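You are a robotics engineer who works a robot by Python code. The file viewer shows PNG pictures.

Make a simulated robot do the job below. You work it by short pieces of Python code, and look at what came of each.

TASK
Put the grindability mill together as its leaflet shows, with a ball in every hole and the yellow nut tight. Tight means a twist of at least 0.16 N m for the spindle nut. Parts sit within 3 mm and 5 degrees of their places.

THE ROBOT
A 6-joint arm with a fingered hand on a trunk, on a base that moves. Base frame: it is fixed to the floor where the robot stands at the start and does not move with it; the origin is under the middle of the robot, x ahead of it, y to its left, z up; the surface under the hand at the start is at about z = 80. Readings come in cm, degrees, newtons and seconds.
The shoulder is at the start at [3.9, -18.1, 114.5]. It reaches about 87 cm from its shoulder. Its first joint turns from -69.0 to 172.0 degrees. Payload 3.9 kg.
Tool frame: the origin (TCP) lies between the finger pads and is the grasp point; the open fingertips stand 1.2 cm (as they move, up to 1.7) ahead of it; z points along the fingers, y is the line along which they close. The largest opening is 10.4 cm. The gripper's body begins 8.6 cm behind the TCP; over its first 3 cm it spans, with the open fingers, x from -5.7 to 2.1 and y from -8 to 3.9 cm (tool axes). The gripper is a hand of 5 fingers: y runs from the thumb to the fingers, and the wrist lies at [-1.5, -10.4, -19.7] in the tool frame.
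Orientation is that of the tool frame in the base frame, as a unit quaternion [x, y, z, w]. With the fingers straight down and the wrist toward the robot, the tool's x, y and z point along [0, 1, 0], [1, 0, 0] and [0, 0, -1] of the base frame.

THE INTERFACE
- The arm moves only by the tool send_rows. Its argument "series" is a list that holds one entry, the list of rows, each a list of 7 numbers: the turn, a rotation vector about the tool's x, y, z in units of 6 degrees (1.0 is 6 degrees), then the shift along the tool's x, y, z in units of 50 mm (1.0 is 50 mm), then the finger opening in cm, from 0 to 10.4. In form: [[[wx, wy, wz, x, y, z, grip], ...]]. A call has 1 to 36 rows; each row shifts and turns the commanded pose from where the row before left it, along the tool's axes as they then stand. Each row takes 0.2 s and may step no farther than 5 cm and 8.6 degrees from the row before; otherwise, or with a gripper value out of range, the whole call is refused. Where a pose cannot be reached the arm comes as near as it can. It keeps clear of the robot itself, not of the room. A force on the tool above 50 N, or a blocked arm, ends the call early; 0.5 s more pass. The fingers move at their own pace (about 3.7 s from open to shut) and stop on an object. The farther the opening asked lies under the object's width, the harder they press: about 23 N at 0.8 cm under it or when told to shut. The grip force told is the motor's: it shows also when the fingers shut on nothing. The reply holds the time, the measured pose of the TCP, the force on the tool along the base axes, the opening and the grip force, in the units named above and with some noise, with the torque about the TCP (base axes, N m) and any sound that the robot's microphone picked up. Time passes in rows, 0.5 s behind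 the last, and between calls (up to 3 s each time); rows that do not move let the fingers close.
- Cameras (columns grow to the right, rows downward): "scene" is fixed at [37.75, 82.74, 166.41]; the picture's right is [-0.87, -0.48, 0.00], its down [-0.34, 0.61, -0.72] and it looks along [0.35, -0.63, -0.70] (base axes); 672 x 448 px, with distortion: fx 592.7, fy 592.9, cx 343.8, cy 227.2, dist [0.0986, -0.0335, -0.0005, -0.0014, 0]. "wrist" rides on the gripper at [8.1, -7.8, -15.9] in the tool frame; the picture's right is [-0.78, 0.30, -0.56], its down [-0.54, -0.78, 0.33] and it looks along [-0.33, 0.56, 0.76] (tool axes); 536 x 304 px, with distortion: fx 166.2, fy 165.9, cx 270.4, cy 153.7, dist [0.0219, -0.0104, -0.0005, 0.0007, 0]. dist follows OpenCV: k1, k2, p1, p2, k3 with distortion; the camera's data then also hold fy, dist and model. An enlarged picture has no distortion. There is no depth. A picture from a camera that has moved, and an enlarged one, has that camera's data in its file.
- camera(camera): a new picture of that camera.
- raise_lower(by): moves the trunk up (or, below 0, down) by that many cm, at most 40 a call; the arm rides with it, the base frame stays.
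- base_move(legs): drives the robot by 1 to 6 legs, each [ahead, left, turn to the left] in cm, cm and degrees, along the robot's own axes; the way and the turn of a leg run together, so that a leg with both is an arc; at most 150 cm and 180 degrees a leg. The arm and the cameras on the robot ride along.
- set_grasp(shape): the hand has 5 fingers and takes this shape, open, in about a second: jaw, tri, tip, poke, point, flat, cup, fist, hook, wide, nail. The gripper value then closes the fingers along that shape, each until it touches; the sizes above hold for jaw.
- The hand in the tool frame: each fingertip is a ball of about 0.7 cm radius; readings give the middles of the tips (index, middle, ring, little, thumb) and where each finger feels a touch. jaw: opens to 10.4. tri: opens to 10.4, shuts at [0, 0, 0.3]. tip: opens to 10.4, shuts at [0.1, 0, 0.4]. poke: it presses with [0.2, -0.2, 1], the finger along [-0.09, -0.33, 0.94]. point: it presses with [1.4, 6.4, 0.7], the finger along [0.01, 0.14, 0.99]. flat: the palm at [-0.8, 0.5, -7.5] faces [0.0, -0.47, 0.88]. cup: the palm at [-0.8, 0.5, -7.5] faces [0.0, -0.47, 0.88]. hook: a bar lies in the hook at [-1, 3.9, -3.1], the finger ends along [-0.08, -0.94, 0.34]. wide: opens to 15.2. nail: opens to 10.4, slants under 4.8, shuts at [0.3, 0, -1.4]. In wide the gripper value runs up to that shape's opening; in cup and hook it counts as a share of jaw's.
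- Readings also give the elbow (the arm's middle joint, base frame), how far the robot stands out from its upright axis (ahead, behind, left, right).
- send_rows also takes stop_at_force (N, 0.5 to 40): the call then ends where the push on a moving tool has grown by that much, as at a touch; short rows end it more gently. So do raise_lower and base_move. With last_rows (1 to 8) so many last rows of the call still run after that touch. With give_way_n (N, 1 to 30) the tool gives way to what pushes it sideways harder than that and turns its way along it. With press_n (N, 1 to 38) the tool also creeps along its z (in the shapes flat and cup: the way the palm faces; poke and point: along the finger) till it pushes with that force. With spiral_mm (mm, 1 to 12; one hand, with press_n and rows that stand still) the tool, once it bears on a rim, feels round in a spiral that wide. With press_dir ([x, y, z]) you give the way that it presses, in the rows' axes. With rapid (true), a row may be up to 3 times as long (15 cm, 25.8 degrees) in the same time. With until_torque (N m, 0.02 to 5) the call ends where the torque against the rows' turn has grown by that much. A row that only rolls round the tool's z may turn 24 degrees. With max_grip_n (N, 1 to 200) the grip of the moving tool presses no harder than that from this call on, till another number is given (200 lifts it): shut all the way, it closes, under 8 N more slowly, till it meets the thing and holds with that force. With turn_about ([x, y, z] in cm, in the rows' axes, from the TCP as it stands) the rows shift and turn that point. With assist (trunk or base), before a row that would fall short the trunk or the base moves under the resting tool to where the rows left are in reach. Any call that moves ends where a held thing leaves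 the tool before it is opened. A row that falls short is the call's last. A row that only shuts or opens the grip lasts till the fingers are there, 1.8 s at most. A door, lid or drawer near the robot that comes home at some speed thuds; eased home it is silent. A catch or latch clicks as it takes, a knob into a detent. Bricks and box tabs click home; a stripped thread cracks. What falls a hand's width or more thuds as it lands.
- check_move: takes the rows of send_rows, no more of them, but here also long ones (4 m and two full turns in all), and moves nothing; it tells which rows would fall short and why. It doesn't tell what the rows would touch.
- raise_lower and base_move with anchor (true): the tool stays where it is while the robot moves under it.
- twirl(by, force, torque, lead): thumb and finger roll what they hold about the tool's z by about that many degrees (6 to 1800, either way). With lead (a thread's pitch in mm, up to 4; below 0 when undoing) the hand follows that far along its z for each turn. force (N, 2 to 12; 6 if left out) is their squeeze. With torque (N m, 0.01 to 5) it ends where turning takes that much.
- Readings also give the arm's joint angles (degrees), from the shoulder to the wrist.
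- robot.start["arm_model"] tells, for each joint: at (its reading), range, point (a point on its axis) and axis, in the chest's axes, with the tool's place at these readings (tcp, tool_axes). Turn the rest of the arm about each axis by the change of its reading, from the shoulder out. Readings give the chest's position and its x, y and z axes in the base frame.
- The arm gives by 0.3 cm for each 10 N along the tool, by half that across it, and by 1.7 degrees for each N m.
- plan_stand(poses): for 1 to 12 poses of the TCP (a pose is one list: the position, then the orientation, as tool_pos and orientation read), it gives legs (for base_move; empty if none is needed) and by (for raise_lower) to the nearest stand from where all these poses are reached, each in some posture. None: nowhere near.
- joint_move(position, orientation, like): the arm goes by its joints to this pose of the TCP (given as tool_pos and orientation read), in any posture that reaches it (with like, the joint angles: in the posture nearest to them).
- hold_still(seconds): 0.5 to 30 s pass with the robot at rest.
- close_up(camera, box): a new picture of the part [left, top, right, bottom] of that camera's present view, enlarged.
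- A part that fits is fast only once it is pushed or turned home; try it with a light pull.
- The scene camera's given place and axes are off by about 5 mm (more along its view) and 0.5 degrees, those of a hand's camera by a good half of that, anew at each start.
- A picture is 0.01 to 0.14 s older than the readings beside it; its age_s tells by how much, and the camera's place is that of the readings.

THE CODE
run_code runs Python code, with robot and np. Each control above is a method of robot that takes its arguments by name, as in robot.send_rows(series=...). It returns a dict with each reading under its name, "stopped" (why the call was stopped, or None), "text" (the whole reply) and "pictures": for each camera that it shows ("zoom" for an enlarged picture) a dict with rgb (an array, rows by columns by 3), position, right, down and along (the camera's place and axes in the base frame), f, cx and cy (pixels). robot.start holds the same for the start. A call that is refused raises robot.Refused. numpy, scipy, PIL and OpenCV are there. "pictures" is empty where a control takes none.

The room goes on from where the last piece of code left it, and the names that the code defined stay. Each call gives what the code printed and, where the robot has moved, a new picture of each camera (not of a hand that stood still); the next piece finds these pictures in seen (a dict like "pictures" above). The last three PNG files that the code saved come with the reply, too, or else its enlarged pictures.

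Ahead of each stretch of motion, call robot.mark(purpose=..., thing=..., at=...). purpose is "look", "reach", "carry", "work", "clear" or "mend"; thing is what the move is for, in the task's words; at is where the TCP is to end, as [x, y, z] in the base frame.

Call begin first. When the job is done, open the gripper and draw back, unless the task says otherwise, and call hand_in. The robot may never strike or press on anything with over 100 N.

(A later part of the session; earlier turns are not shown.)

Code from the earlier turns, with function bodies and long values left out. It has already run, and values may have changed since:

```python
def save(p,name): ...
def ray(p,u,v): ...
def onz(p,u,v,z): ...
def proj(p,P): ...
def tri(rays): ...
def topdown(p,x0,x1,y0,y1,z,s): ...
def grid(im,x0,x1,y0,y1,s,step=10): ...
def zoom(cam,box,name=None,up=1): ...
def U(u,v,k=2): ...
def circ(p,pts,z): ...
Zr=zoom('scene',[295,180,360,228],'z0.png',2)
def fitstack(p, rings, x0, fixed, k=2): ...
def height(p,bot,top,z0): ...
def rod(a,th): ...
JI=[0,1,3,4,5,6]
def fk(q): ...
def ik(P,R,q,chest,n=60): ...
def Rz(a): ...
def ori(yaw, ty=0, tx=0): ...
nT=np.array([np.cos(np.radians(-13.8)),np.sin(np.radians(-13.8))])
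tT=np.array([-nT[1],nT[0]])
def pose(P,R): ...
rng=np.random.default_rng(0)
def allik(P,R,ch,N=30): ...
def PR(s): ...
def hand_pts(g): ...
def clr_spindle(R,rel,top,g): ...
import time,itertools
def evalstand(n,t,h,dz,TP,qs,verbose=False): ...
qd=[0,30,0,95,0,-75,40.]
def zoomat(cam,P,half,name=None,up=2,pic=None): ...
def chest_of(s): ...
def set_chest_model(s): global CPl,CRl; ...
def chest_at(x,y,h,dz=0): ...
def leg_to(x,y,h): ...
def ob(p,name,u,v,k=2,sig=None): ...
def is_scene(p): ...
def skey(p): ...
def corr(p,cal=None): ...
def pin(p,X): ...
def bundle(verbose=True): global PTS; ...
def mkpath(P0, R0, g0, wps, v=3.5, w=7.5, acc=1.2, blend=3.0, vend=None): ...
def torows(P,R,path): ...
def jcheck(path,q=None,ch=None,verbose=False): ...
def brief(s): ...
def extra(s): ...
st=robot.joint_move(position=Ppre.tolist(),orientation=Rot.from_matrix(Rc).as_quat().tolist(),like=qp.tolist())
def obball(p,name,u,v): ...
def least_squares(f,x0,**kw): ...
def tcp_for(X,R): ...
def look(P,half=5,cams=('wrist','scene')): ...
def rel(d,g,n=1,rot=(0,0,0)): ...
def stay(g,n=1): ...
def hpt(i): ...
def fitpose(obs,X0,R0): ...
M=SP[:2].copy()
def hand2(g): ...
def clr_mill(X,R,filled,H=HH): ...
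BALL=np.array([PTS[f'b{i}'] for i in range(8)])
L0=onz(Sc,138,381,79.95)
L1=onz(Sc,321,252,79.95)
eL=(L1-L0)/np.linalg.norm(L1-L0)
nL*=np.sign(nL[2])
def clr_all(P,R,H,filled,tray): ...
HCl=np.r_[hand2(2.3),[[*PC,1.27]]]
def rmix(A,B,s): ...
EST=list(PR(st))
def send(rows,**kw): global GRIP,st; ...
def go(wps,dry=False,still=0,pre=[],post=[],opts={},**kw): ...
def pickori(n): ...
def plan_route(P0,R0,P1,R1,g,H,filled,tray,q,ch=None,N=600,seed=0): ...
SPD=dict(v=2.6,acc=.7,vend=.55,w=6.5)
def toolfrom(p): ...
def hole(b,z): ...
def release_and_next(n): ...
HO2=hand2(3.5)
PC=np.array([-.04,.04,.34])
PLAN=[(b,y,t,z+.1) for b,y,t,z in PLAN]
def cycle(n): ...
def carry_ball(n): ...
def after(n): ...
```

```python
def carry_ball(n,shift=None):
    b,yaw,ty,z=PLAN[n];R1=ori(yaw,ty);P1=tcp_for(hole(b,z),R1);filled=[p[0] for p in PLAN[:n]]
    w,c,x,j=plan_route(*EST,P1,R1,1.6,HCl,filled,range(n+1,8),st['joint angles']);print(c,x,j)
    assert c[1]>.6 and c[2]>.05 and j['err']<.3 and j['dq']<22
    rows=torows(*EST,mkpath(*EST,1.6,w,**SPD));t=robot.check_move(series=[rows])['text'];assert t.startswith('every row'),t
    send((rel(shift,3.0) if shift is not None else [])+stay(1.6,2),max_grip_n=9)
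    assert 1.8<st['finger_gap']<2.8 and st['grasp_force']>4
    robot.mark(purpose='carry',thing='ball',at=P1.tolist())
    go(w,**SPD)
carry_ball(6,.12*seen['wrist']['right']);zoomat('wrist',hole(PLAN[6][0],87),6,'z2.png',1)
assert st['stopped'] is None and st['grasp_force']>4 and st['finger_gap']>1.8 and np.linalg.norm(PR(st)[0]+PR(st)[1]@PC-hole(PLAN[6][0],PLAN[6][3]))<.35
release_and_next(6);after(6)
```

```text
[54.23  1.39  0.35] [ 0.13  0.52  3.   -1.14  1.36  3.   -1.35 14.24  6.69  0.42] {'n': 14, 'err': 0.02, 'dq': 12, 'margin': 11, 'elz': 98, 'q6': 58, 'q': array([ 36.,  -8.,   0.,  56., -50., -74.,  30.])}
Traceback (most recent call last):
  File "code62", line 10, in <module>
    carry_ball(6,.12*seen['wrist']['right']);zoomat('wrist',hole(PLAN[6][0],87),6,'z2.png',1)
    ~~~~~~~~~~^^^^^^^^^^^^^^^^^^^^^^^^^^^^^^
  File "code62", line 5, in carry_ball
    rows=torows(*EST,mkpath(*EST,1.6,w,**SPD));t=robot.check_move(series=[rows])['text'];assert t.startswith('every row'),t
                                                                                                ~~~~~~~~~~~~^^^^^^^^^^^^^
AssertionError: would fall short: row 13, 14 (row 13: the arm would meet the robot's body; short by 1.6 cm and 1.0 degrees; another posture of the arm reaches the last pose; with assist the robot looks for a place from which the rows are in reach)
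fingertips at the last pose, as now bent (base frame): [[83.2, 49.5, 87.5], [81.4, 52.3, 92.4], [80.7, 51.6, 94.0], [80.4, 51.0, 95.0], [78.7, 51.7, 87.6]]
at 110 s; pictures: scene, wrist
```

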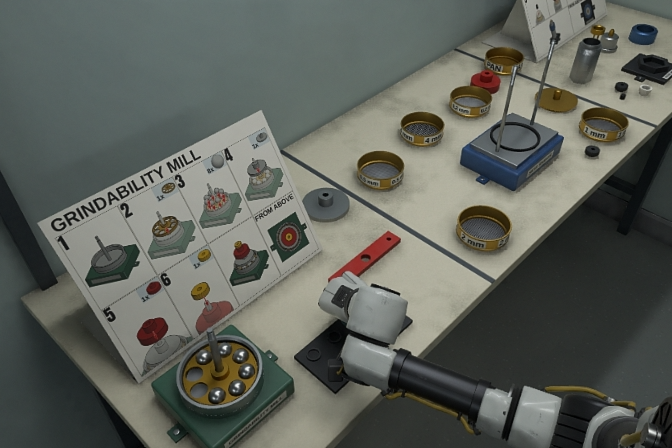

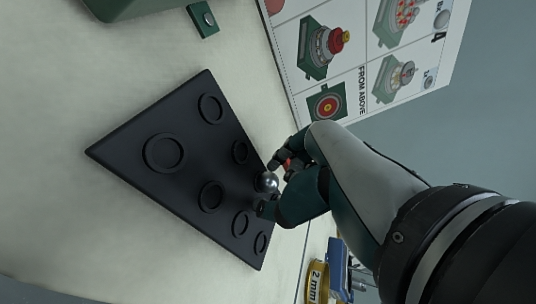

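```python
done=[p[0] for p in PLAN[:6]]
for b,fl,opts in ((75.8,done,[(38,-25),(30,-25)]),(75.8,done+[30.8],[(40,-25),(35,-25),(30,-25)]),(30.8,done,[(-8,-25),(-3,-25),(-8,-22)]),(30.8,done+[75.8],[(-8,-25),(-3,-25),(-8,-22)])):
    for yaw,ty in opts:
        R1=ori(yaw,ty)
        for z in np.arange(87,88.4,.05):
            sp,low=clr_mill(hole(b,z),R1,fl)
            if low>.25:break
        P1=tcp_for(hole(b,z),R1)
        w,c,x,j=plan_route(*EST,P1,R1,1.6,HCl,fl,[7],st['joint angles'],N=250)
        print(b,len(fl),yaw,ty,round(z,2),round(sp,2),c,j,robot.check_move(series=[torows(*EST,mkpath(*EST,1.6,w,**SPD))])['text'][:60])
```

```text
75.8 6 38 -25 87.75 1.29 [51.07  1.49  0.28] {'n': 14, 'err': 0.01, 'dq': 7, 'margin': 26, 'elz': 97, 'q6': 58, 'q': array([ 21.,   6.,   0.,  89.,   9., -66., -42.])} every row is in reach
fingertips at the last pose, as now be
75.8 6 30 -25 88.05 1.53 [51.76  1.5   0.49] {'n': 14, 'err': 0.01, 'dq': 7, 'margin': 22, 'elz': 97, 'q6': 58, 'q': array([ 22.,   3.,   0.,  88.,   0., -66., -34.])} every row is in reach
fingertips at the last pose, as now be
75.8 7 40 -25 87.75 1.21 [52.07  1.44  0.28] {'n': 14, 'err': 0.01, 'dq': 7, 'margin': 27, 'elz': 97, 'q6': 58, 'q': array([ 21.,   6.,   0.,  90.,  11., -67., -44.])} every row is in reach
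fingertips at the last pose, as now be
75.8 7 35 -25 87.85 1.41 [51.23  1.51  0.38] {'n': 14, 'err': 0.01, 'dq': 7, 'margin': 25, 'elz': 97, 'q6': 58, 'q': array([ 21.,   4.,   0.,  89.,   6., -66., -39.])} every row is in reach
fingertips at the last pose, as now be
75.8 7 30 -25 88.05 1.53 [51.76  1.5   0.49] {'n': 14, 'err': 0.01, 'dq': 7, 'margin': 22, 'elz': 97, 'q6': 58, 'q': array([ 22.,   3.,   0.,  88.,   0., -66., -34.])} every row is in reach
fingertips at the last pose, as now be
30.8 6 -8 -25 87.75 1.31 [61.16  1.49  0.28] {'n': 16, 'err': 0.01, 'dq': 9, 'margin': 13, 'elz': 98, 'q6': 58, 'q': array([ 33.,  -3.,   0.,  65., -34., -65.,  10.])} every row is in reach
fingertips at the last pose, as now be
30.8 6 -3 -25 87.75 1.11 [59.55  1.36  0.28] {'n': 15, 'err': 0.01, 'dq': 9, 'margin': 15, 'elz': 98, 'q6': 58, 'q': array([ 31.,  -3.,   0.,  68., -30., -64.,   4.])} every row is in reach
fingertips at the last pose, as now be
30.8 6 -8 -22 87.75 1.28 [60.74  1.28  0.28] {'n': 16, 'err': 0.01, 'dq': 8, 'margin': 12, 'elz': 98, 'q6': 58, 'q': array([ 32.,  -2.,   0.,  67., -30., -66.,  10.])} would fall short: row 14 (row 14: the arm would meet the rob
30.8 7 -8 -25 87.75 1.31 [61.16  1.49  0.28] {'n': 16, 'err': 0.01, 'dq': 9, 'margin': 13, 'elz': 98, 'q6': 58, 'q': array([ 33.,  -3.,   0.,  65., -34., -65.,  10.])} every row is in reach
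fingertips at the last pose, as now be
30.8 7 -3 -25 87.75 1.11 [59.55  1.36  0.28] {'n': 15, 'err': 0.01, 'dq': 9, 'margin': 15, 'elz': 98, 'q6': 58, 'q': array([ 31.,  -3.,   0.,  68., -30., -64.,   4.])} every row is in reach
fingertips at the last pose, as now be
30.8 7 -8 -22 87.75 1.28 [60.74  1.28  0.28] {'n': 16, 'err': 0.01, 'dq': 8, 'margin': 12, 'elz': 98, 'q6': 58, 'q': array([ 32.,  -2.,   0.,  67., -30., -66.,  10.])} would fall short: row 14 (row 14: the arm would meet the rob
at 110 s; pictures: scene, wrist
```

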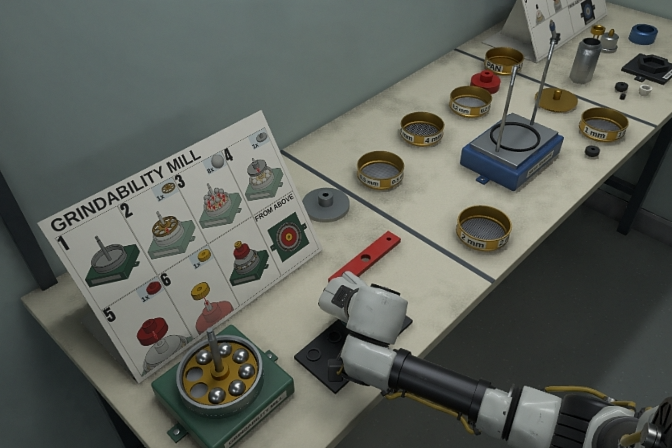

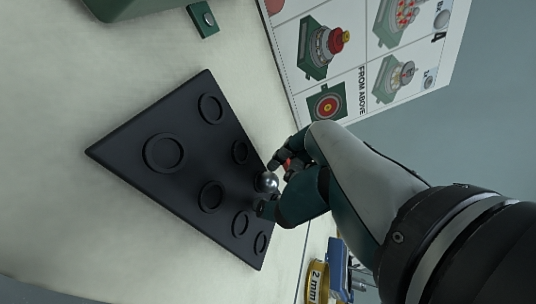

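```python
PLAN[6]=(30.8,-5,-26,87.8);PLAN[7]=(75.8,37,-25,87.8)
carry_ball(6,.12*seen['wrist']['right']);Za,Zb_=look(hole(PLAN[6][0],87),6)
```

```text
[58.09  1.41  0.33] [ 0.1   0.53  3.   -1.54  2.08  4.31 -2.67 12.57 11.37  0.66] {'n': 15, 'err': 0.01, 'dq': 9, 'margin': 16, 'elz': 98, 'q6': 58, 'q': array([ 32.,  -3.,   0.,  66., -33., -64.,   7.])}
stopped: None | t 111.5 [68.25, 24.56, 82.12] F [0.6, -0.4, -0.7] T [0.0, 0.01, 0.04] gap 2.29 gf 9.1 q [1.4, 29.7, 0.0, 86.2, -7.9, -57.0, 13.4]
  > mean force: [0.32, -0.37, -0.04]
  > touch: [[-0.04, 1.16, 0.26], -, -, -, [0.01, -1.25, 0.2]]
stopped: None | t 116.1 [83.61, 48.69, 88.02] F [-0.1, -0.2, -0.4] T [0.01, 0.01, 0.0] gap 2.29 gf 9.2 q [31.6, -3.3, 0.0, 66.8, -33.2, -65.2, 6.7]
  > touch: [[0.02, 1.17, 0.31], -, -, -, [0.06, -1.27, 0.28]]
  miss [ 0.11 -0.14 -0.07] [-0.09  0.34 -0.4 ]
at 116 s; pictures: scene, wrist, z0.png, z1.png
```

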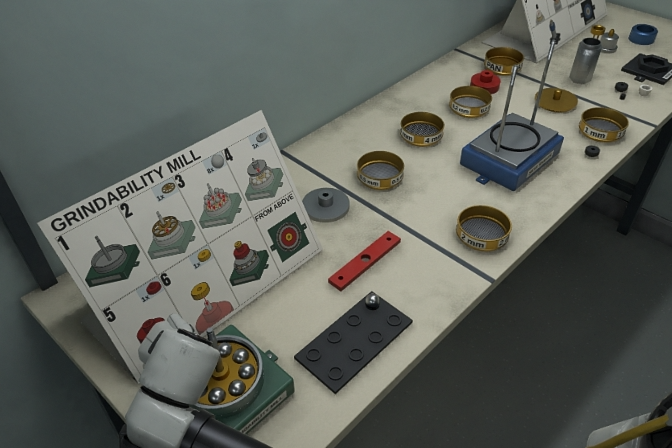

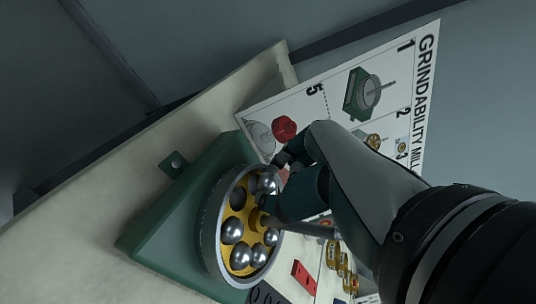

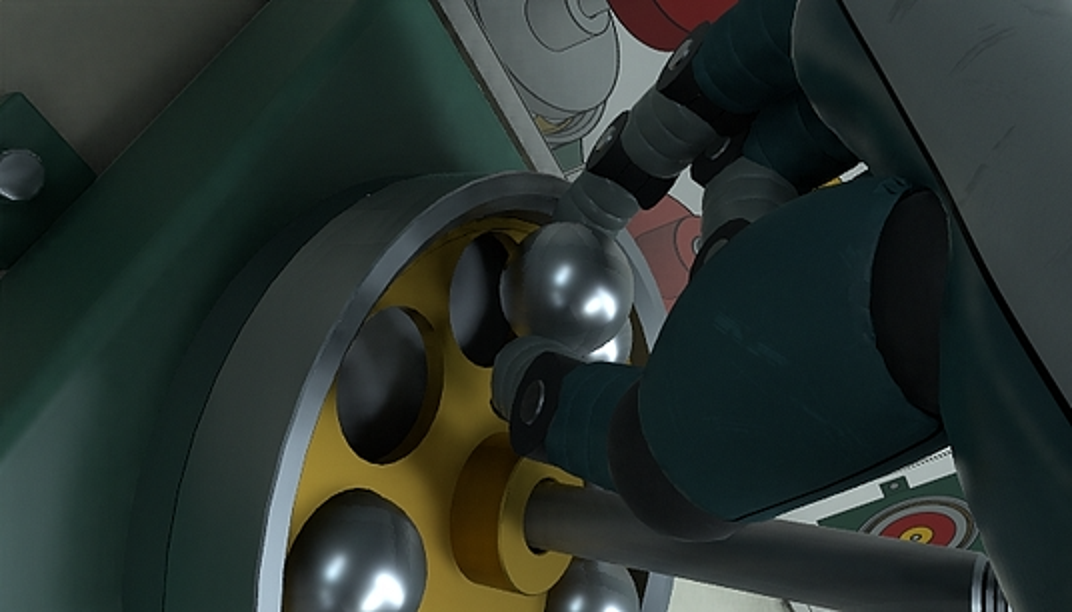

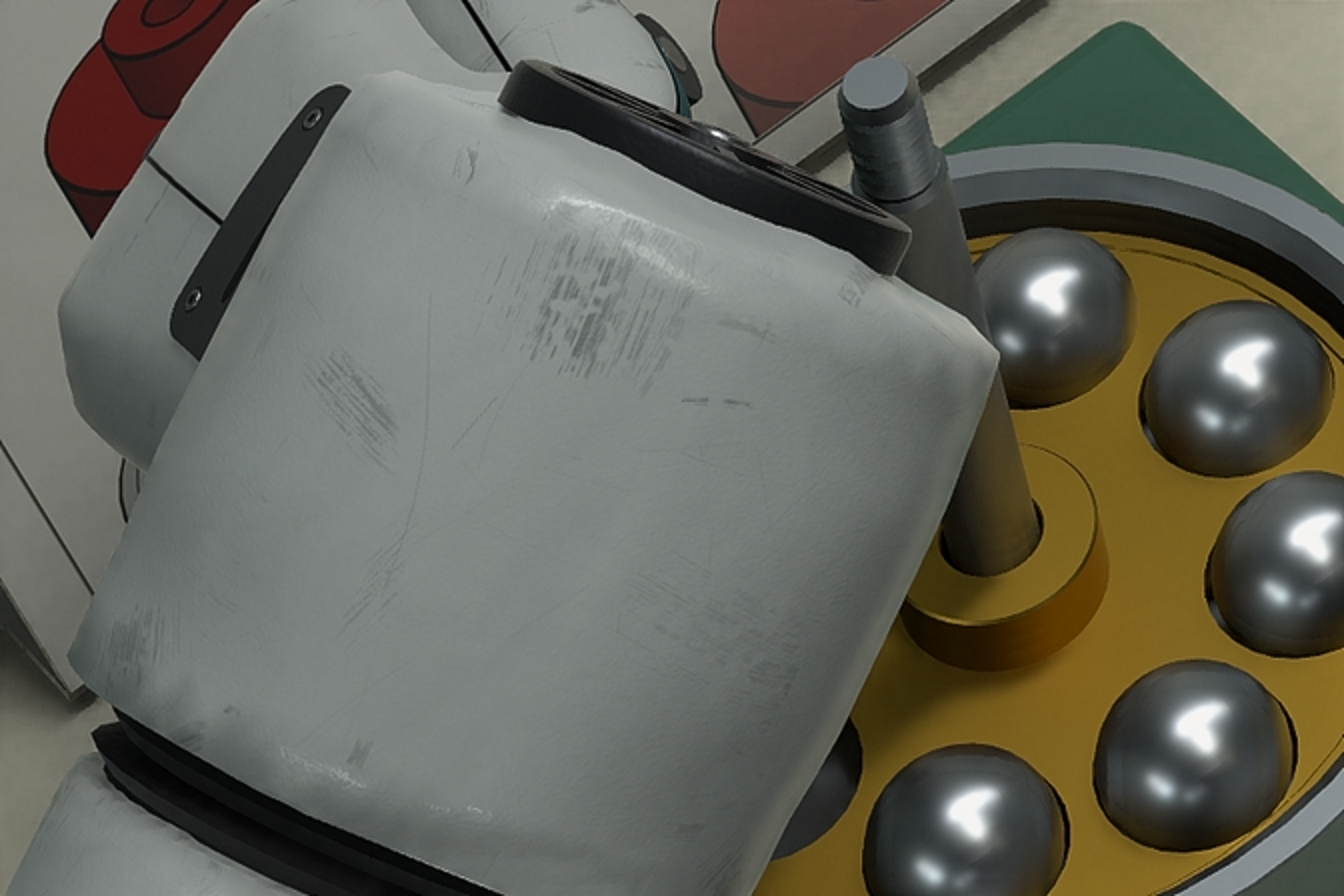

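```python
def release_and_next(n):
    Rk=pickori(n+1);Pk=tcp_for(BALL[n+1],Rk)
    for seed in range(4):
        w,c,x,j=plan_route(*EST,Pk,Rk,3.6,HO2,[p[0] for p in PLAN[:n+1]],range(n+2,8),st['joint angles'],seed=seed);print(c,x,j)
        t=robot.check_move(series=[torows(*EST,mkpath(*EST,3.2,w,**SPD))])['text']
        if t.startswith('every row'):break
    assert t.startswith('every row'),t
    assert c[1]>.6 and c[2]>.0 and j['err']<.3 and j['dq']<22
    robot.mark(purpose='clear',thing='ball',at=EST[0].tolist())
    send(stay(3.2))
    robot.mark(purpose='reach',thing='ball',at=Pk.tolist())
    go(w,**SPD)
release_and_next(6);after(6)
```

```text
[67.2   1.26  0.48] [-1.25  1.36  4.19  0.15  0.52  3.    2.64 13.62 16.82  0.55] {'n': 17, 'err': 0.01, 'dq': 9, 'margin': 18, 'elz': 100, 'q6': 35, 'q': array([-10.,  51.,   0.,  86.,  39., -35., -20.])}
stopped: None | t 117.4 [83.5, 48.73, 88.11] F [-2.2, -1.2, 1.7] T [-0.01, -0.02, 0.0] gap 3.07 gf 0.1 q [31.7, -3.3, 0.0, 66.9, -33.3, -65.2, 6.7]
  > mean force: [-1.09, -0.66, 0.59]
  > touch: [[0.28, 2.26, 1.01], -, -, -, -]
stopped: None | t 122.5 [67.04, 19.71, 82.16] F [0.5, 0.0, 0.2] T [0.04, 0.0, -0.02] gap 3.6 gf 0.1 q [-10.2, 50.8, 0.0, 86.9, 37.6, -34.6, -19.0]
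  miss [ 0.04 -0.   -0.11] [ 0.1  -0.4   0.13]
[[259.92 146.97]]
at 122 s; pictures: scene, wrist, z0.png, z1.png
```

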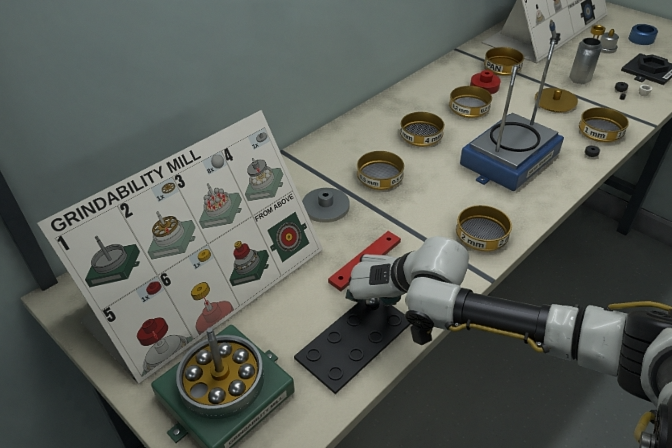

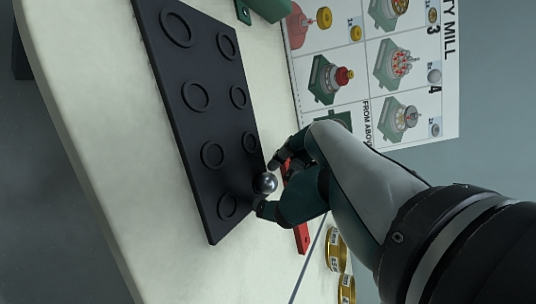

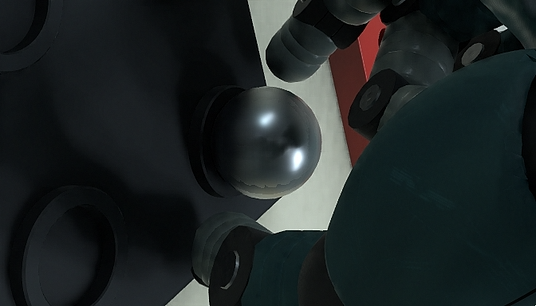

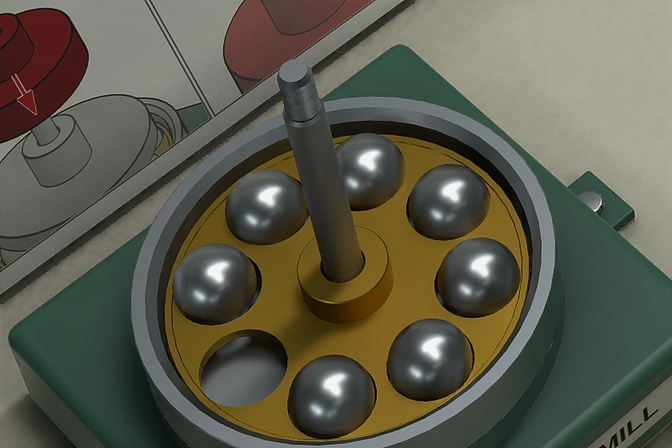

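```python
PLAN[7]=(75.8,37,-25,87.9)
carry_ball(7);Za=zoomat('wrist',hole(PLAN[7][0],87),6,'z0.png')
Zr_now=zoomat('scene',PTS['ring'],6,'z1.png',1);print(proj(corr(Zr_now),PTS['ring']))
```

```text
[57.04  1.51  0.43] [ 0.03  0.54  3.   -1.77  0.34  3.   -0.87 14.1   6.18  0.9 ] {'n': 15, 'err': 0.01, 'dq': 7, 'margin': 28, 'elz': 97, 'q6': 35, 'q': array([ 21.,   5.,   0.,  90.,   8., -67., -41.])}
stopped: None | t 124.0 [67.02, 19.71, 82.12] F [0.6, -0.7, -0.8] T [0.03, 0.03, 0.0] gap 2.29 gf 8.7 q [-10.2, 50.8, 0.0, 86.9, 37.5, -34.5, -19.0]
  > mean force: [0.09, -0.08, -0.23]
  > touch: [[0.14, 1.28, 0.29], -, -, -, [0.04, -1.34, 0.2]]
stopped: None | t 128.3 [80.97, 50.67, 88.15] F [-0.5, -1.5, -1.0] T [-0.02, 0.01, 0.0] gap 2.12 gf 8.8 q [21.1, 4.9, 0.0, 90.1, 7.3, -67.4, -41.0]
  > touch: [[0.06, 1.42, 0.32], -, -, -, [0.07, -1.2, 0.24]]
  miss [ 0.03  0.04 -0.04] [ 0.08  0.43 -0.2 ]
[[343.84 272.93]]
at 128 s; pictures: scene, wrist, z0.png, z1.png
```

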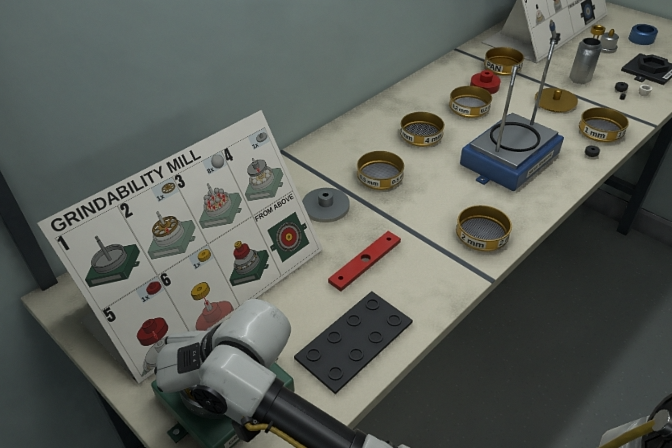

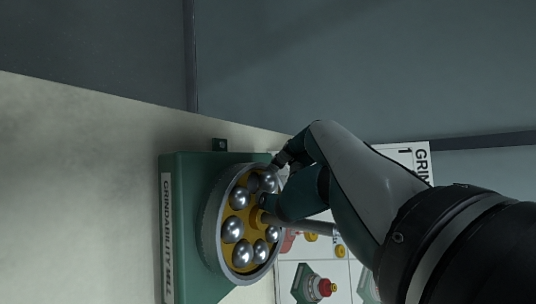

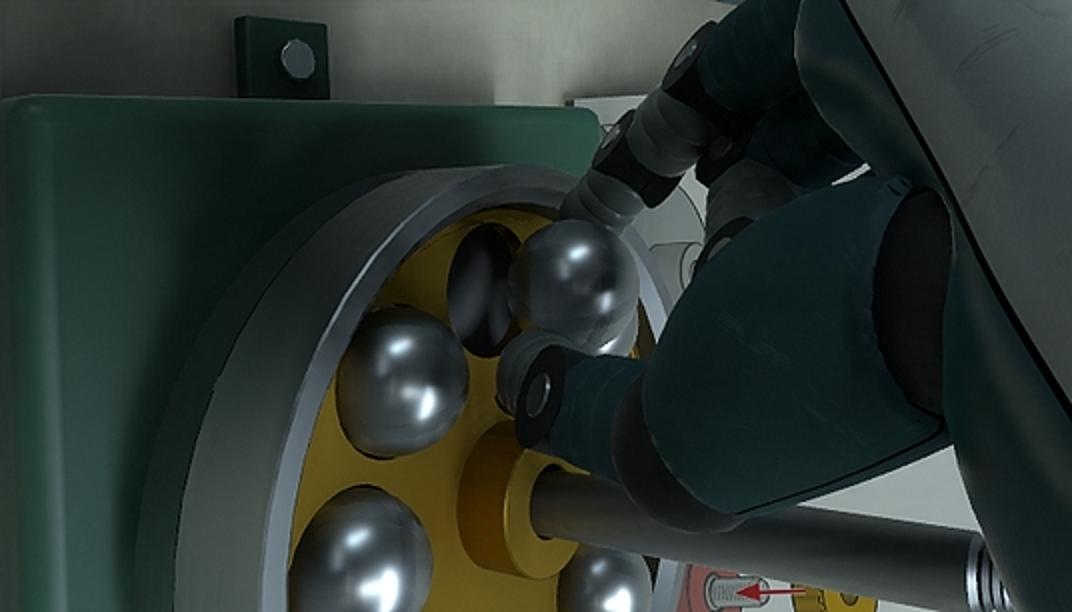

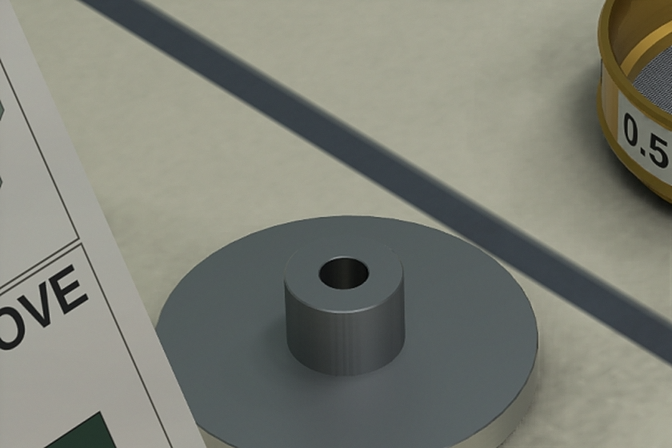

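```python
XR=PTS['ring'].copy();print(XR)
print('ring',fitstack(corr(Zr),[('rh','zt',[(497,275),(773,272),(635,362),(530,332),(740,332)]),('rb','zt',[(575,272),(692,271),(634,234),(634,310)]),('rh','zp',[(640,511),(540,484),(740,481)]),('R','zp',[(650,139),(1084,420),(640,721),(300,625),(200,395),(950,636)]),('R','z0',[(640,793),(400,750),(900,738)])],dict(x=87,y=1,rh=1.4,rb=.7,z0=80,zp=81,R=5),dict(zt=XR[2])))
set_chest_model(st);res=[];t0=time.time()
while time.time()-t0<25:
    a=[rng.uniform(4,14.5),rng.uniform(45,80),rng.uniform(-15,35),0];y1=rng.uniform(-45,0);y2=rng.uniform(-20,30)
    T=[(np.r_[M,101],ori(y2,5)),(np.r_[M,90],ori(y2,5)),([78,25,96],ori((y1+y2)/2,5)),([84,2,89],ori(y1,5)),(XR+[0,0,4],ori(y1,5)),(XR,ori(y1,5))]
    chx=chest_at(*(a[0]*nT+a[1]*tT),a[2]);q=np.array(qd);Q=[]
    for P,R in T:
        q,e=ik(P,R,q,chx,30)
        if e>.1:break
        Q.append(q)
    else:
        Q=np.array(Q);sc=min(Q[:,1].min()+3,78-Q[:,1].max(),Q[:,3].min()-35,-Q[:,5].max()-15,Q[:,5].min()+115);res.append(np.round([sc,*a[:3],y1,y2]))
for r in sorted(res,key=lambda r:-r[0])[:12]: print(r)
```

```text
[88.75 -0.74 83.22]
ring ({'x': 88.74, 'y': -0.76, 'rh': 1.59, 'rb': 0.68, 'z0': 79.81, 'zp': 80.93, 'R': 5.18}, 0.019)
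[  8.  12.  56.  19. -42.  24.]
[  7.   6.  45.  33. -37.  20.]
[  7.   7.  46.  30. -21.  13.]
[  6.   7.  48.  30. -36.  -9.]
[  6.  12.  57.  18. -36.  15.]
[  5.   8.  45.  26. -32.  25.]
[  4.   7.  49.  29. -44.  -6.]
[  4.   9.  48.  28. -39.   6.]
[  3.   6.  45.  31. -29. -15.]
[  3.  11.  54.  20. -36.  17.]
[  3.   9.  50.  23. -29.  12.]
[  3.  12.  56.  17. -26.  20.]
at 128 s; pictures: none, as the robot has not moved
```

```python
def ringpath(y1,y2,ty=5):
    R1=ori(y1,ty);R2=ori(y2,ty);Pg=XR+[0,0,-.4]
    return Pg,R1,[(Pg+[0,0,4],R1,2,2),([78,8,89],rmix(R1,R2,.2),2,8),([77,36,102],R2,2,5),(np.r_[M,101.3],R2,2,1),(np.r_[M,90],R2,2)]
for n,t,h,y1,y2 in ((12,56,19,-42,20),(12,54,20,-35,15),(13,55,19,-35,15),(10,50,25,-35,15),(13,53,22,-30,15),(9,48,28,-30,15),(12,52,20,-30,20)):
    chx=chest_at(*(n*nT+t*tT),h);Pg,R1,w=ringpath(y1,y2);q,e=ik(Pg,R1,[10,50,0,60,60,-50,20],chx);path=mkpath(Pg,R1,2,w,**SPD);Q=[q]
    for p,r,g in path: Q.append(ik(p,r,Q[-1],chx)[0])
    Q=np.array(Q);print(n,t,h,np.round(q),round(e,2),Q.min(0).round(),Q.max(0).round(),jcheck(path,q,chx))
```

```text
12 56 19 [ 24.  44.   0.  45.  20. -46.  43.] 0.02 [ -37.    3.    0.   45.    8. -102.    2.] [ 24.  89.   0. 128.  40. -39.  95.] {'n': 31, 'err': 4.48, 'dq': 27, 'margin': 13, 'elz': 98, 'q6': 39, 'q': array([ 14.,   3.,   0., 106.,   8., -82.,   2.])}
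12 54 20 [ 20.  45.   0.  50.  26. -45.  37.] 0.0 [-66.  45.   0.  50. -16. -56.  37.] [ 20. 147.   0. 127.  33. -21. 172.] {'n': 31, 'err': 5.61, 'dq': 18, 'margin': 0, 'elz': 108, 'q6': 21, 'q': array([-66., 147.,   0., 102., -16., -26., 172.])}
13 55 19 [ 18.  46.   0.  52.  26. -46.  37.] 0.0 [-66.  46.   0.  52. -16. -56.  37.] [ 18. 147.   0. 129.  33. -22. 172.] {'n': 31, 'err': 5.38, 'dq': 14, 'margin': 0, 'elz': 108, 'q6': 22, 'q': array([-66., 147.,   0., 104., -16., -28., 172.])}
10 50 25 [ 17.  47.   0.  50.  25. -46.  43.] 0.0 [-66.  47.   0.  50. -12. -56.  43.] [ 17. 147.   0. 124.  31. -20. 172.] {'n': 31, 'err': 5.27, 'dq': 14, 'margin': 0, 'elz': 109, 'q6': 20, 'q': array([-66., 147.,   0.,  98., -12., -23., 172.])}
13 53 22 [ 10.  49.   0.  58.  32. -44.  38.] 0.02 [-66.  49.   0.  58. -13. -59.  38.] [ 10. 147.   0. 130.  36. -24. 172.] {'n': 31, 'err': 7.67, 'dq': 18, 'margin': 0, 'elz': 109, 'q6': 24, 'q': array([-66., 147.,   0., 105., -13., -29., 172.])}
9 48 28 [ 14.  49.   0.  51.  30. -44.  40.] 0.0 [-66.  49.   0.  51. -10. -55.  40.] [ 14. 147.   0. 123.  35. -20. 172.] {'n': 31, 'err': 5.35, 'dq': 24, 'margin': 0, 'elz': 109, 'q6': 20, 'q': array([-66., 147.,   0.,  96., -10., -22., 172.])}
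12 52 20 [ 19.  45.   0.  52.  28. -46.  33.] 0.0 [-66.  45.   0.  52. -24. -52.  33.] [ 19. 147.   0. 124.  33. -16. 172.] {'n': 31, 'err': 7.88, 'dq': 14, 'margin': 0, 'elz': 108, 'q6': 16, 'q': array([-66., 147.,   0.,  98., -24., -23., 172.])}
at 128 s; pictures: none, as the robot has not moved
```

```python
def NT(n,t,z): return np.r_[n*nT+t*tT,z]
ang=np.linspace(0,2*np.pi,12,endpoint=False);RIM=np.c_[5.2*np.cos(ang),5.2*np.sin(ang),-3*np.ones(12)]
def ringplan(x):
    n,t,h,y1,y2,n1,t1,z1,s1,n2,t2,s2=x
    R1=ori(y1,5);R2=ori(y2,5);Pg=XR+[0,0,-.4]
    return Pg,R1,[(Pg+[0,0,4],R1,2,2),(NT(n1,t1,z1),rmix(R1,R2,np.clip(s1,0,1)),2,8),(NT(n2,t2,101.5),rmix(R1,R2,np.clip(s2,0,1)),2,4),(np.r_[M,101.3],R2,2,1),(np.r_[M,90],R2,2)]
def ringscore(x,v=False):
    chx=chest_at(*NT(x[0],x[1],0)[:2],x[2]);Pg,R1,w=ringplan(x);q,e=ik(Pg,R1,[10,50,0,60,60,-50,20],chx);Q=[q];E=e;cl=99
    for p,r,g in mkpath(Pg,R1,2,w,v=4,w=9,acc=4):
        q,e=ik(p,r,q,chx,20);Q.append(q);E=max(E,e);K=p+RIM
        cl=min(cl,np.hypot(np.maximum((K-L0)@nL,0),np.maximum((K-L1)@eL,0)).min())
    Q=np.array(Q);terms=(Q[:,1].min()+5,76-Q[:,1].max(),Q[:,3].min()-33,-Q[:,5].max()-15,Q[:,5].min()+115,cl*3)
    if v: print(np.round(terms),Q.min(0).round(),Q.max(0).round())
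    return min(terms)-10*E
best=np.array([12,57,14,-35,25,77,32,90,.3,71,54,.8]);bs=ringscore(best);t0=time.time()
while time.time()-t0<25:
    x=best+rng.normal(size=12)*[1.5,2,2,5,5,2,2,1.5,.15,2,1.5,.1]*(rng.random(12)<.4);x[0]=min(x[0],14);x[10]=min(x[10],56);x[4]=min(x[4],35);x[3]=max(x[3],-45);s=ringscore(x)
    if s>bs: best,bs=x,s
print(best,ringscore(best,True))
```

```text
[ 0. 35. 24. 39. 14.  0.] [  18.   -5.    0.   57.    3. -101.  -13.] [ 41.  41.   0. 110.  13. -54.  54.]
[ 14.    51.49  17.08 -44.56  33.73  89.57  33.    87.46   0.1   85.74
  54.24   0.49] -0.020850160728547663
at 128 s; pictures: none, as the robot has not moved
```

```python
def qs_for(stand,T,q=None):
    chx=chest_at(*NT(stand[0],stand[1],0)[:2],stand[2]);q=np.array(qd if q is None else q);o=[]
    for P,R in T:
        q,e=ik(P,R,q,chx);o.append(np.round(q[JI]).astype(int).tolist()+[round(float(e),1)])
    return o
Rr=ori(-20,4)
for s in ((13,45,4),(13,40,4),(12,38,6),(13,48,6),(13,44,8)):
    print(s,qs_for(s,[(XR,Rr),(XR+[-3,1,8],Rr),(XR+[-8,3,18],Rr)]))
for s in ((3.5,77,4),(4,82,4),(4,78,8),(5,74,8)):
    print(s,qs_for(s,[(np.r_[M,101],Rr),(np.r_[M,90],Rr)]))
```

```text
(13, 45, 4) [[43, 20, 40, 12, -47, 11, 0.0], [33, 24, 71, 14, -68, 18, 0.0], [28, 30, 96, 19, -88, 25, 0.0]]
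(13, 40, 4) [[43, 15, 42, 5, -49, 16, 0.0], [34, 18, 71, 7, -69, 20, 0.0], [31, 21, 96, 9, -91, 24, 0.0]]
(12, 38, 6) [[44, 15, 40, 4, -48, 19, 0.0], [35, 18, 70, 6, -69, 22, 0.0], [32, 20, 95, 8, -91, 25, 0.0]]
(13, 48, 6) [[41, 25, 41, 18, -47, 9, 0.0], [30, 31, 72, 20, -66, 18, 0.0], [23, 40, 98, 27, -84, 30, 0.0]]
(13, 44, 8) [[37, 24, 48, 14, -50, 15, 0.0], [28, 29, 75, 16, -68, 23, 0.0], [23, 37, 100, 23, -87, 32, 0.0]]
(3.5, 77, 4) [[32, 10, 98, -1, -93, 22, 0.0], [23, 8, 89, -3, -76, 24, 0.0]]
(4, 82, 4) [[28, 20, 102, 8, -93, 25, 0.0], [20, 17, 92, 5, -76, 25, 0.0]]
(4, 78, 8) [[26, 19, 104, 5, -95, 28, 0.0], [18, 16, 94, 2, -77, 29, 0.0]]
(5, 74, 8) [[28, 11, 104, -3, -96, 26, 0.0], [19, 9, 95, -5, -78, 29, 0.0]]
at 128 s; pictures: none, as the robot has not moved
```

```python
def carry_over(P,R,stand):
    # pose to take now so that the base move to stand puts the tool at P,R
    x,y,h=st['robot x, y, heading'];T=Rz(h-stand[2]);return np.array([x,y,0])+T@(P-NT(stand[0],stand[1],0)),T@R
SR=(13,47,7);P1,R1=carry_over(XR+[-6,2,14],Rr,SR);print(P1)
w,c,x,j=plan_route(*EST,P1,R1,3.6,HO2,[p[0] for p in PLAN],[],st['joint angles']);print(c,x,j)
P0,R0=EST
w=[(P0+[-1.2,.9,4],R0,3.4,3),(P0+[-2.5,2,12.5],rmix(R0,R1,.3),3.6,5),(P0+[-3,-8,12.5],rmix(R0,R1,.7),5,5),(P1,R1,8)]
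path=mkpath(*EST,3.2,w,**SPD);print(jcheck(path),[np.round(clr_all(p,r,hand2(g),[p_[0] for p_ in PLAN],[]),1).tolist() for p,r,g in path])
assert min(clr_all(p,r,hand2(g),[],[])[0] for p,r,g in path)>1.1
t=robot.check_move(series=[torows(*EST,path)])['text'];assert t.startswith('every row'),t
robot.mark(purpose='clear',thing='ball',at=P1.tolist())
send(stay(3.2));go(w,**SPD)
Zmc=zoomat('scene',np.r_[M,87],7,'z0.png',2)
```

```text
[78.15 30.17 97.22]
[43.78  1.42  0.75] [-0.91  0.13  3.39 -0.02  1.8   3.   -0.29  8.04  7.04  0.36] {'n': 14, 'err': 0.01, 'dq': 8, 'margin': 28, 'elz': 99, 'q6': 68, 'q': array([ 24.,  37.,   0.,  90.,  24., -78.,  27.])}
{'n': 18, 'err': 0.01, 'dq': 7, 'margin': 25, 'elz': 99, 'q6': 68, 'q': array([ 24.,  37.,   0.,  90.,  24., -78.,  27.])} [[1.5, 0.6], [1.8, 1.4], [2.3, 3.0], [3.2, 5.4], [3.9, 7.9], [4.7, 10.3], [5.0, 11.7], [3.9, 12.1], [3.0, 12.1], [3.5, 12.0], [5.2, 12.0], [7.3, 11.9], [9.5, 11.7], [11.2, 11.9], [12.5, 12.2], [11.9, 12.6], [11.4, 12.8], [11.3, 12.9]]
stopped: None | t 129.6 [80.92, 50.69, 88.15] F [-1.3, -0.8, 0.2] T [-0.05, 0.0, 0.01] gap 3.13 gf 0.2 q [21.1, 4.9, 0.0, 90.3, 7.3, -67.4, -41.0]
  > mean force: [-0.06, -0.19, -0.26]
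  > touch: [[0.29, 2.53, 1.18], -, -, -, -]
stopped: None | t 133.7 [78.2, 30.21, 97.27] F [0.4, 0.7, 0.4] T [0.0, -0.01, 0.02] gap 8.24 gf 0.0 q [23.8, 36.6, 0.0, 90.4, 23.2, -78.5, 26.6]
  miss [0.05 0.04 0.05] [-0.2   0.    0.23]
at 134 s; pictures: scene, wrist, z0.png
```

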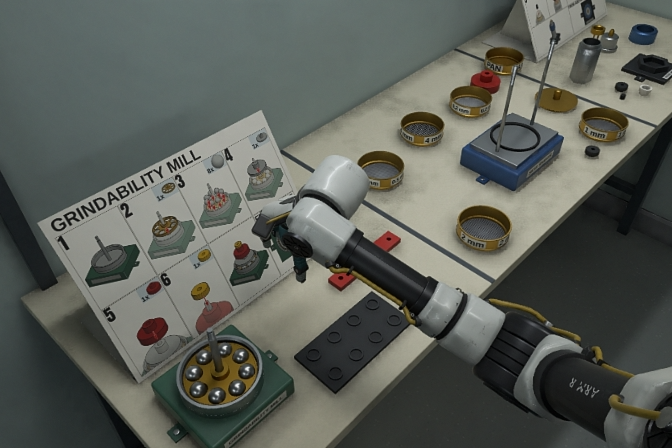

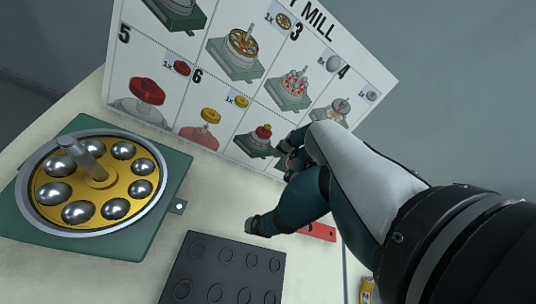

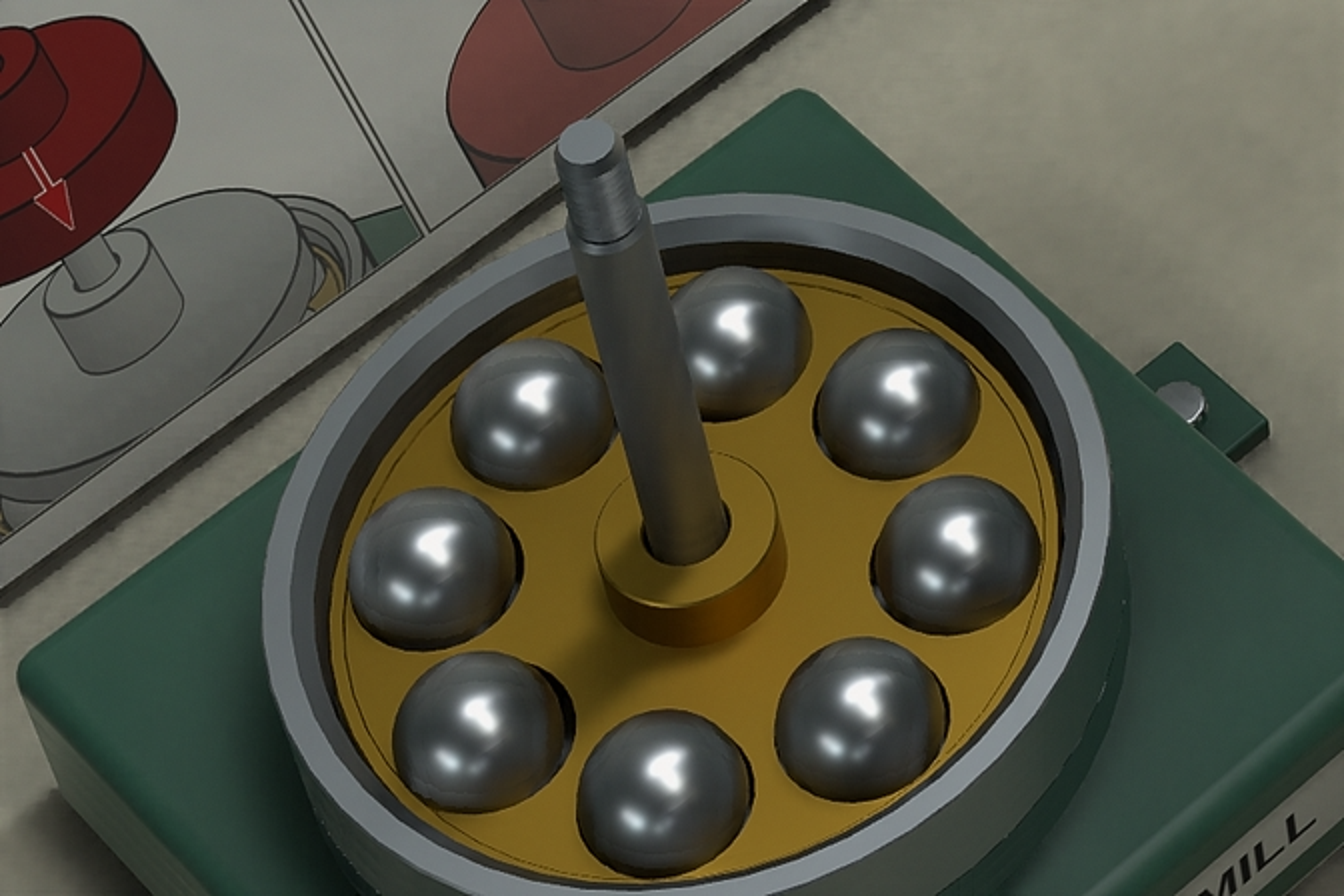

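```python
robot.mark(purpose='reach',thing='grey grinding ring',at=(XR+[0,0,-.4]).tolist())
st=robot.set_grasp(shape='tri');GRIP=10.4;print(st['fingertips'])
def drive(stand):
    global st
    st=robot.base_move(legs=[leg_to(*NT(stand[0],stand[1],0)[:2],stand[2])]);brief(st);extra(st);print(st['robot x, y, heading']);EST[:]=PR(st)
drive(SR)
Za,Zb_=look(XR,7);print((proj(corr(Za),XR)+.5)*2-.5,(proj(corr(Zb_),XR)+.5)*2-.5)
```

```text
[[0.83, 5.72, 0.35], [-0.86, 5.19, 0.36], [-2.43, -0.65, -5.55], [-3.62, -0.81, -6.22], [0.02, -5.85, 0.04]]
stopped: None | t 137.6 [82.73, 1.42, 97.25] F [-0.3, -0.3, 0.1] T [-0.01, 0.01, 0.0] gap 9.56 gf 0.0 q [23.7, 36.5, 0.0, 90.6, 23.1, -78.6, 26.7]
[24.08, 42.53, 7.0]
[[519.85 306.18]] [[686.49 532.3 ]]
at 139 s; pictures: scene, wrist, z0.png, z1.png
```

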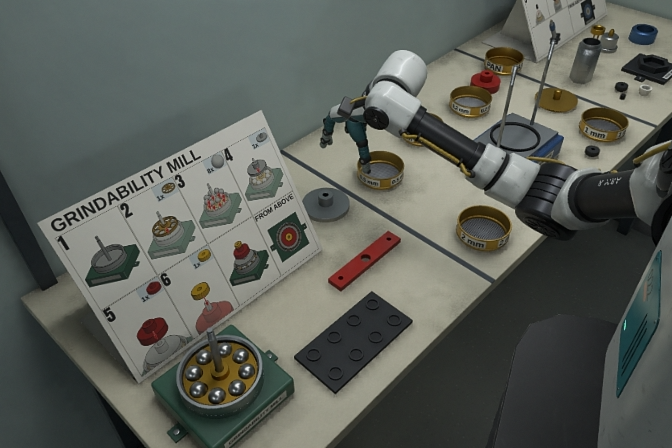

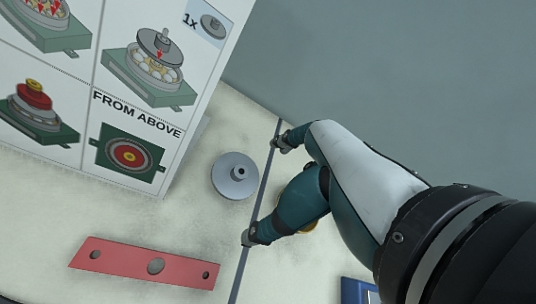

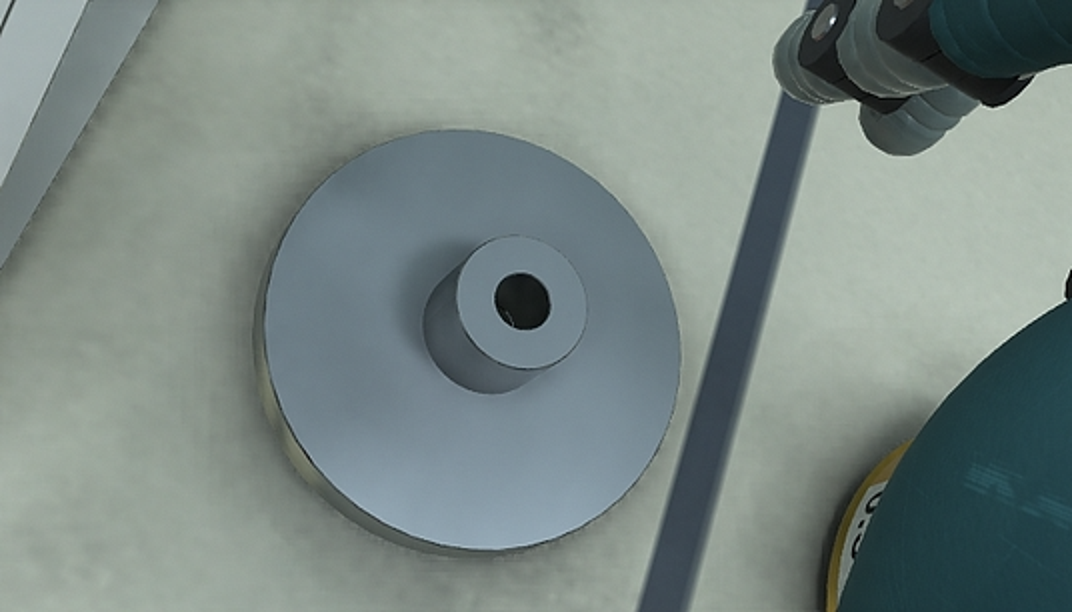

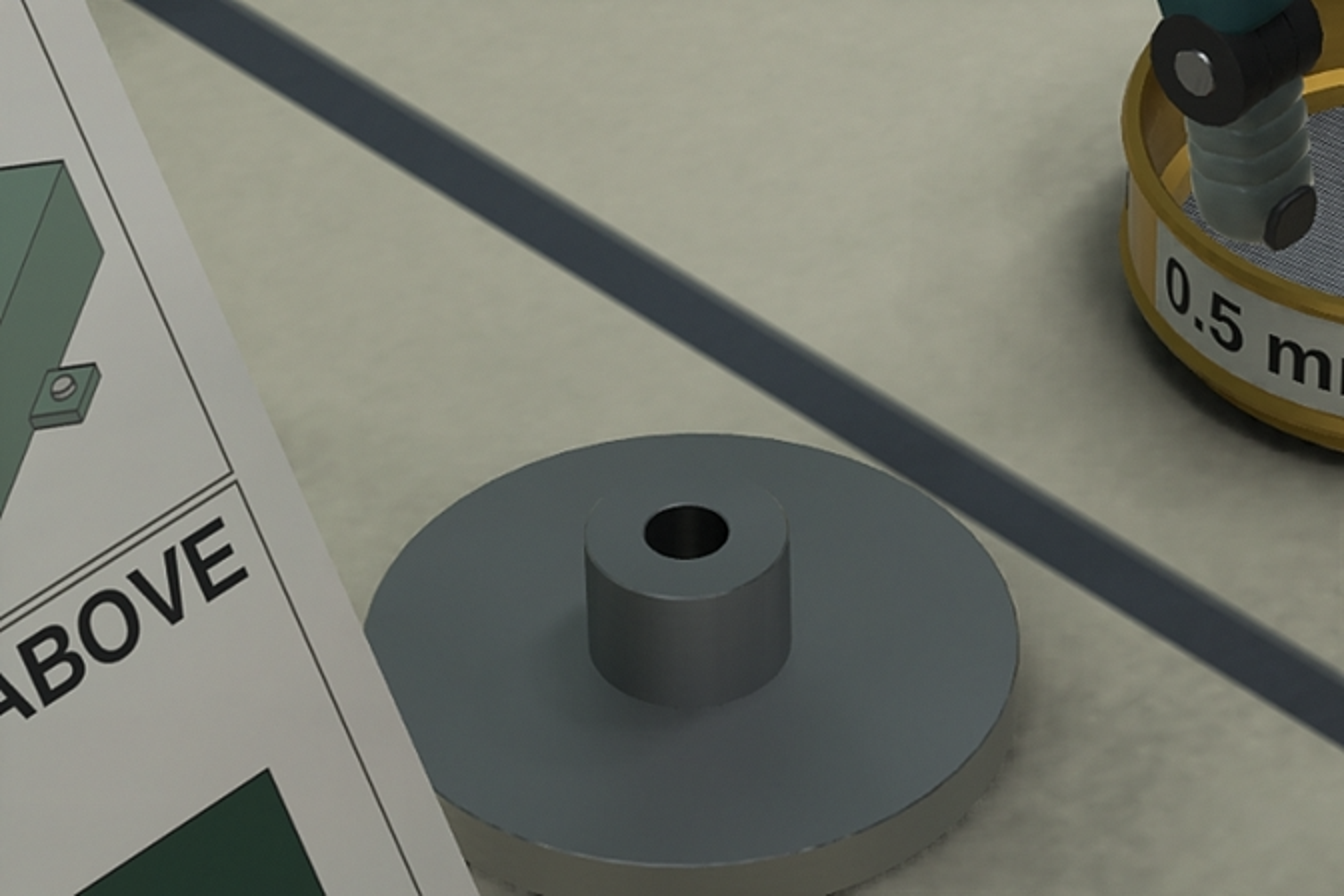

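```python
ob(Za,'ring',522,301);bundle(False);XR=PTS['ring'].copy();print(XR,PTS['sp'])
PC=np.array([0,0,.35]);Pg=tcp_for(XR-[0,0,.85],Rr)
go([(Pg+[0,0,4.5],Rr,5.2,3),(Pg,Rr,5.0)],**dict(SPD,v=2))
Za,Zb_=look(XR,4.5);print(st['fingertips']);print((proj(corr(Za),XR)+.5)*2-.5,(proj(corr(Zb_),XR)+.5)*2-.5)
```

```text
rms 0.46212654623376714 max 2.7947125872173504 
s [-0.16 -0.08  0.15  0.55 -0.05  0.23] [0.14 0.14 0.13 0.09 0.08 0.07] 
w [ 0.08  0.14  0.11 -0.06  0.25  0.05] [0.06 0.05 0.11 0.09 0.09 0.07]
[88.78 -0.76 83.21] [80.09 46.6  96.72]
stopped: None | t 143.9 [88.86, -1.0, 82.58] F [0.8, 0.1, 0.3] T [0.0, 0.03, 0.01] gap 5.04 gf 0.1 q [39.4, 25.4, 0.0, 43.2, 17.3, -48.1, 10.6]
  miss [ 0.08 -0.22 -0.13] [0.15 0.18 0.28]
[[0.88, 3.27, 0.43], [-0.91, 3.22, 0.41], [-2.59, -0.7, -5.51], [-3.53, -0.77, -6.08], [-0.07, -3.3, 0.29]]
[[526.05 297.26]] [[695.86 580.34]]
at 144 s; pictures: scene, wrist, z0.png, z1.png
```

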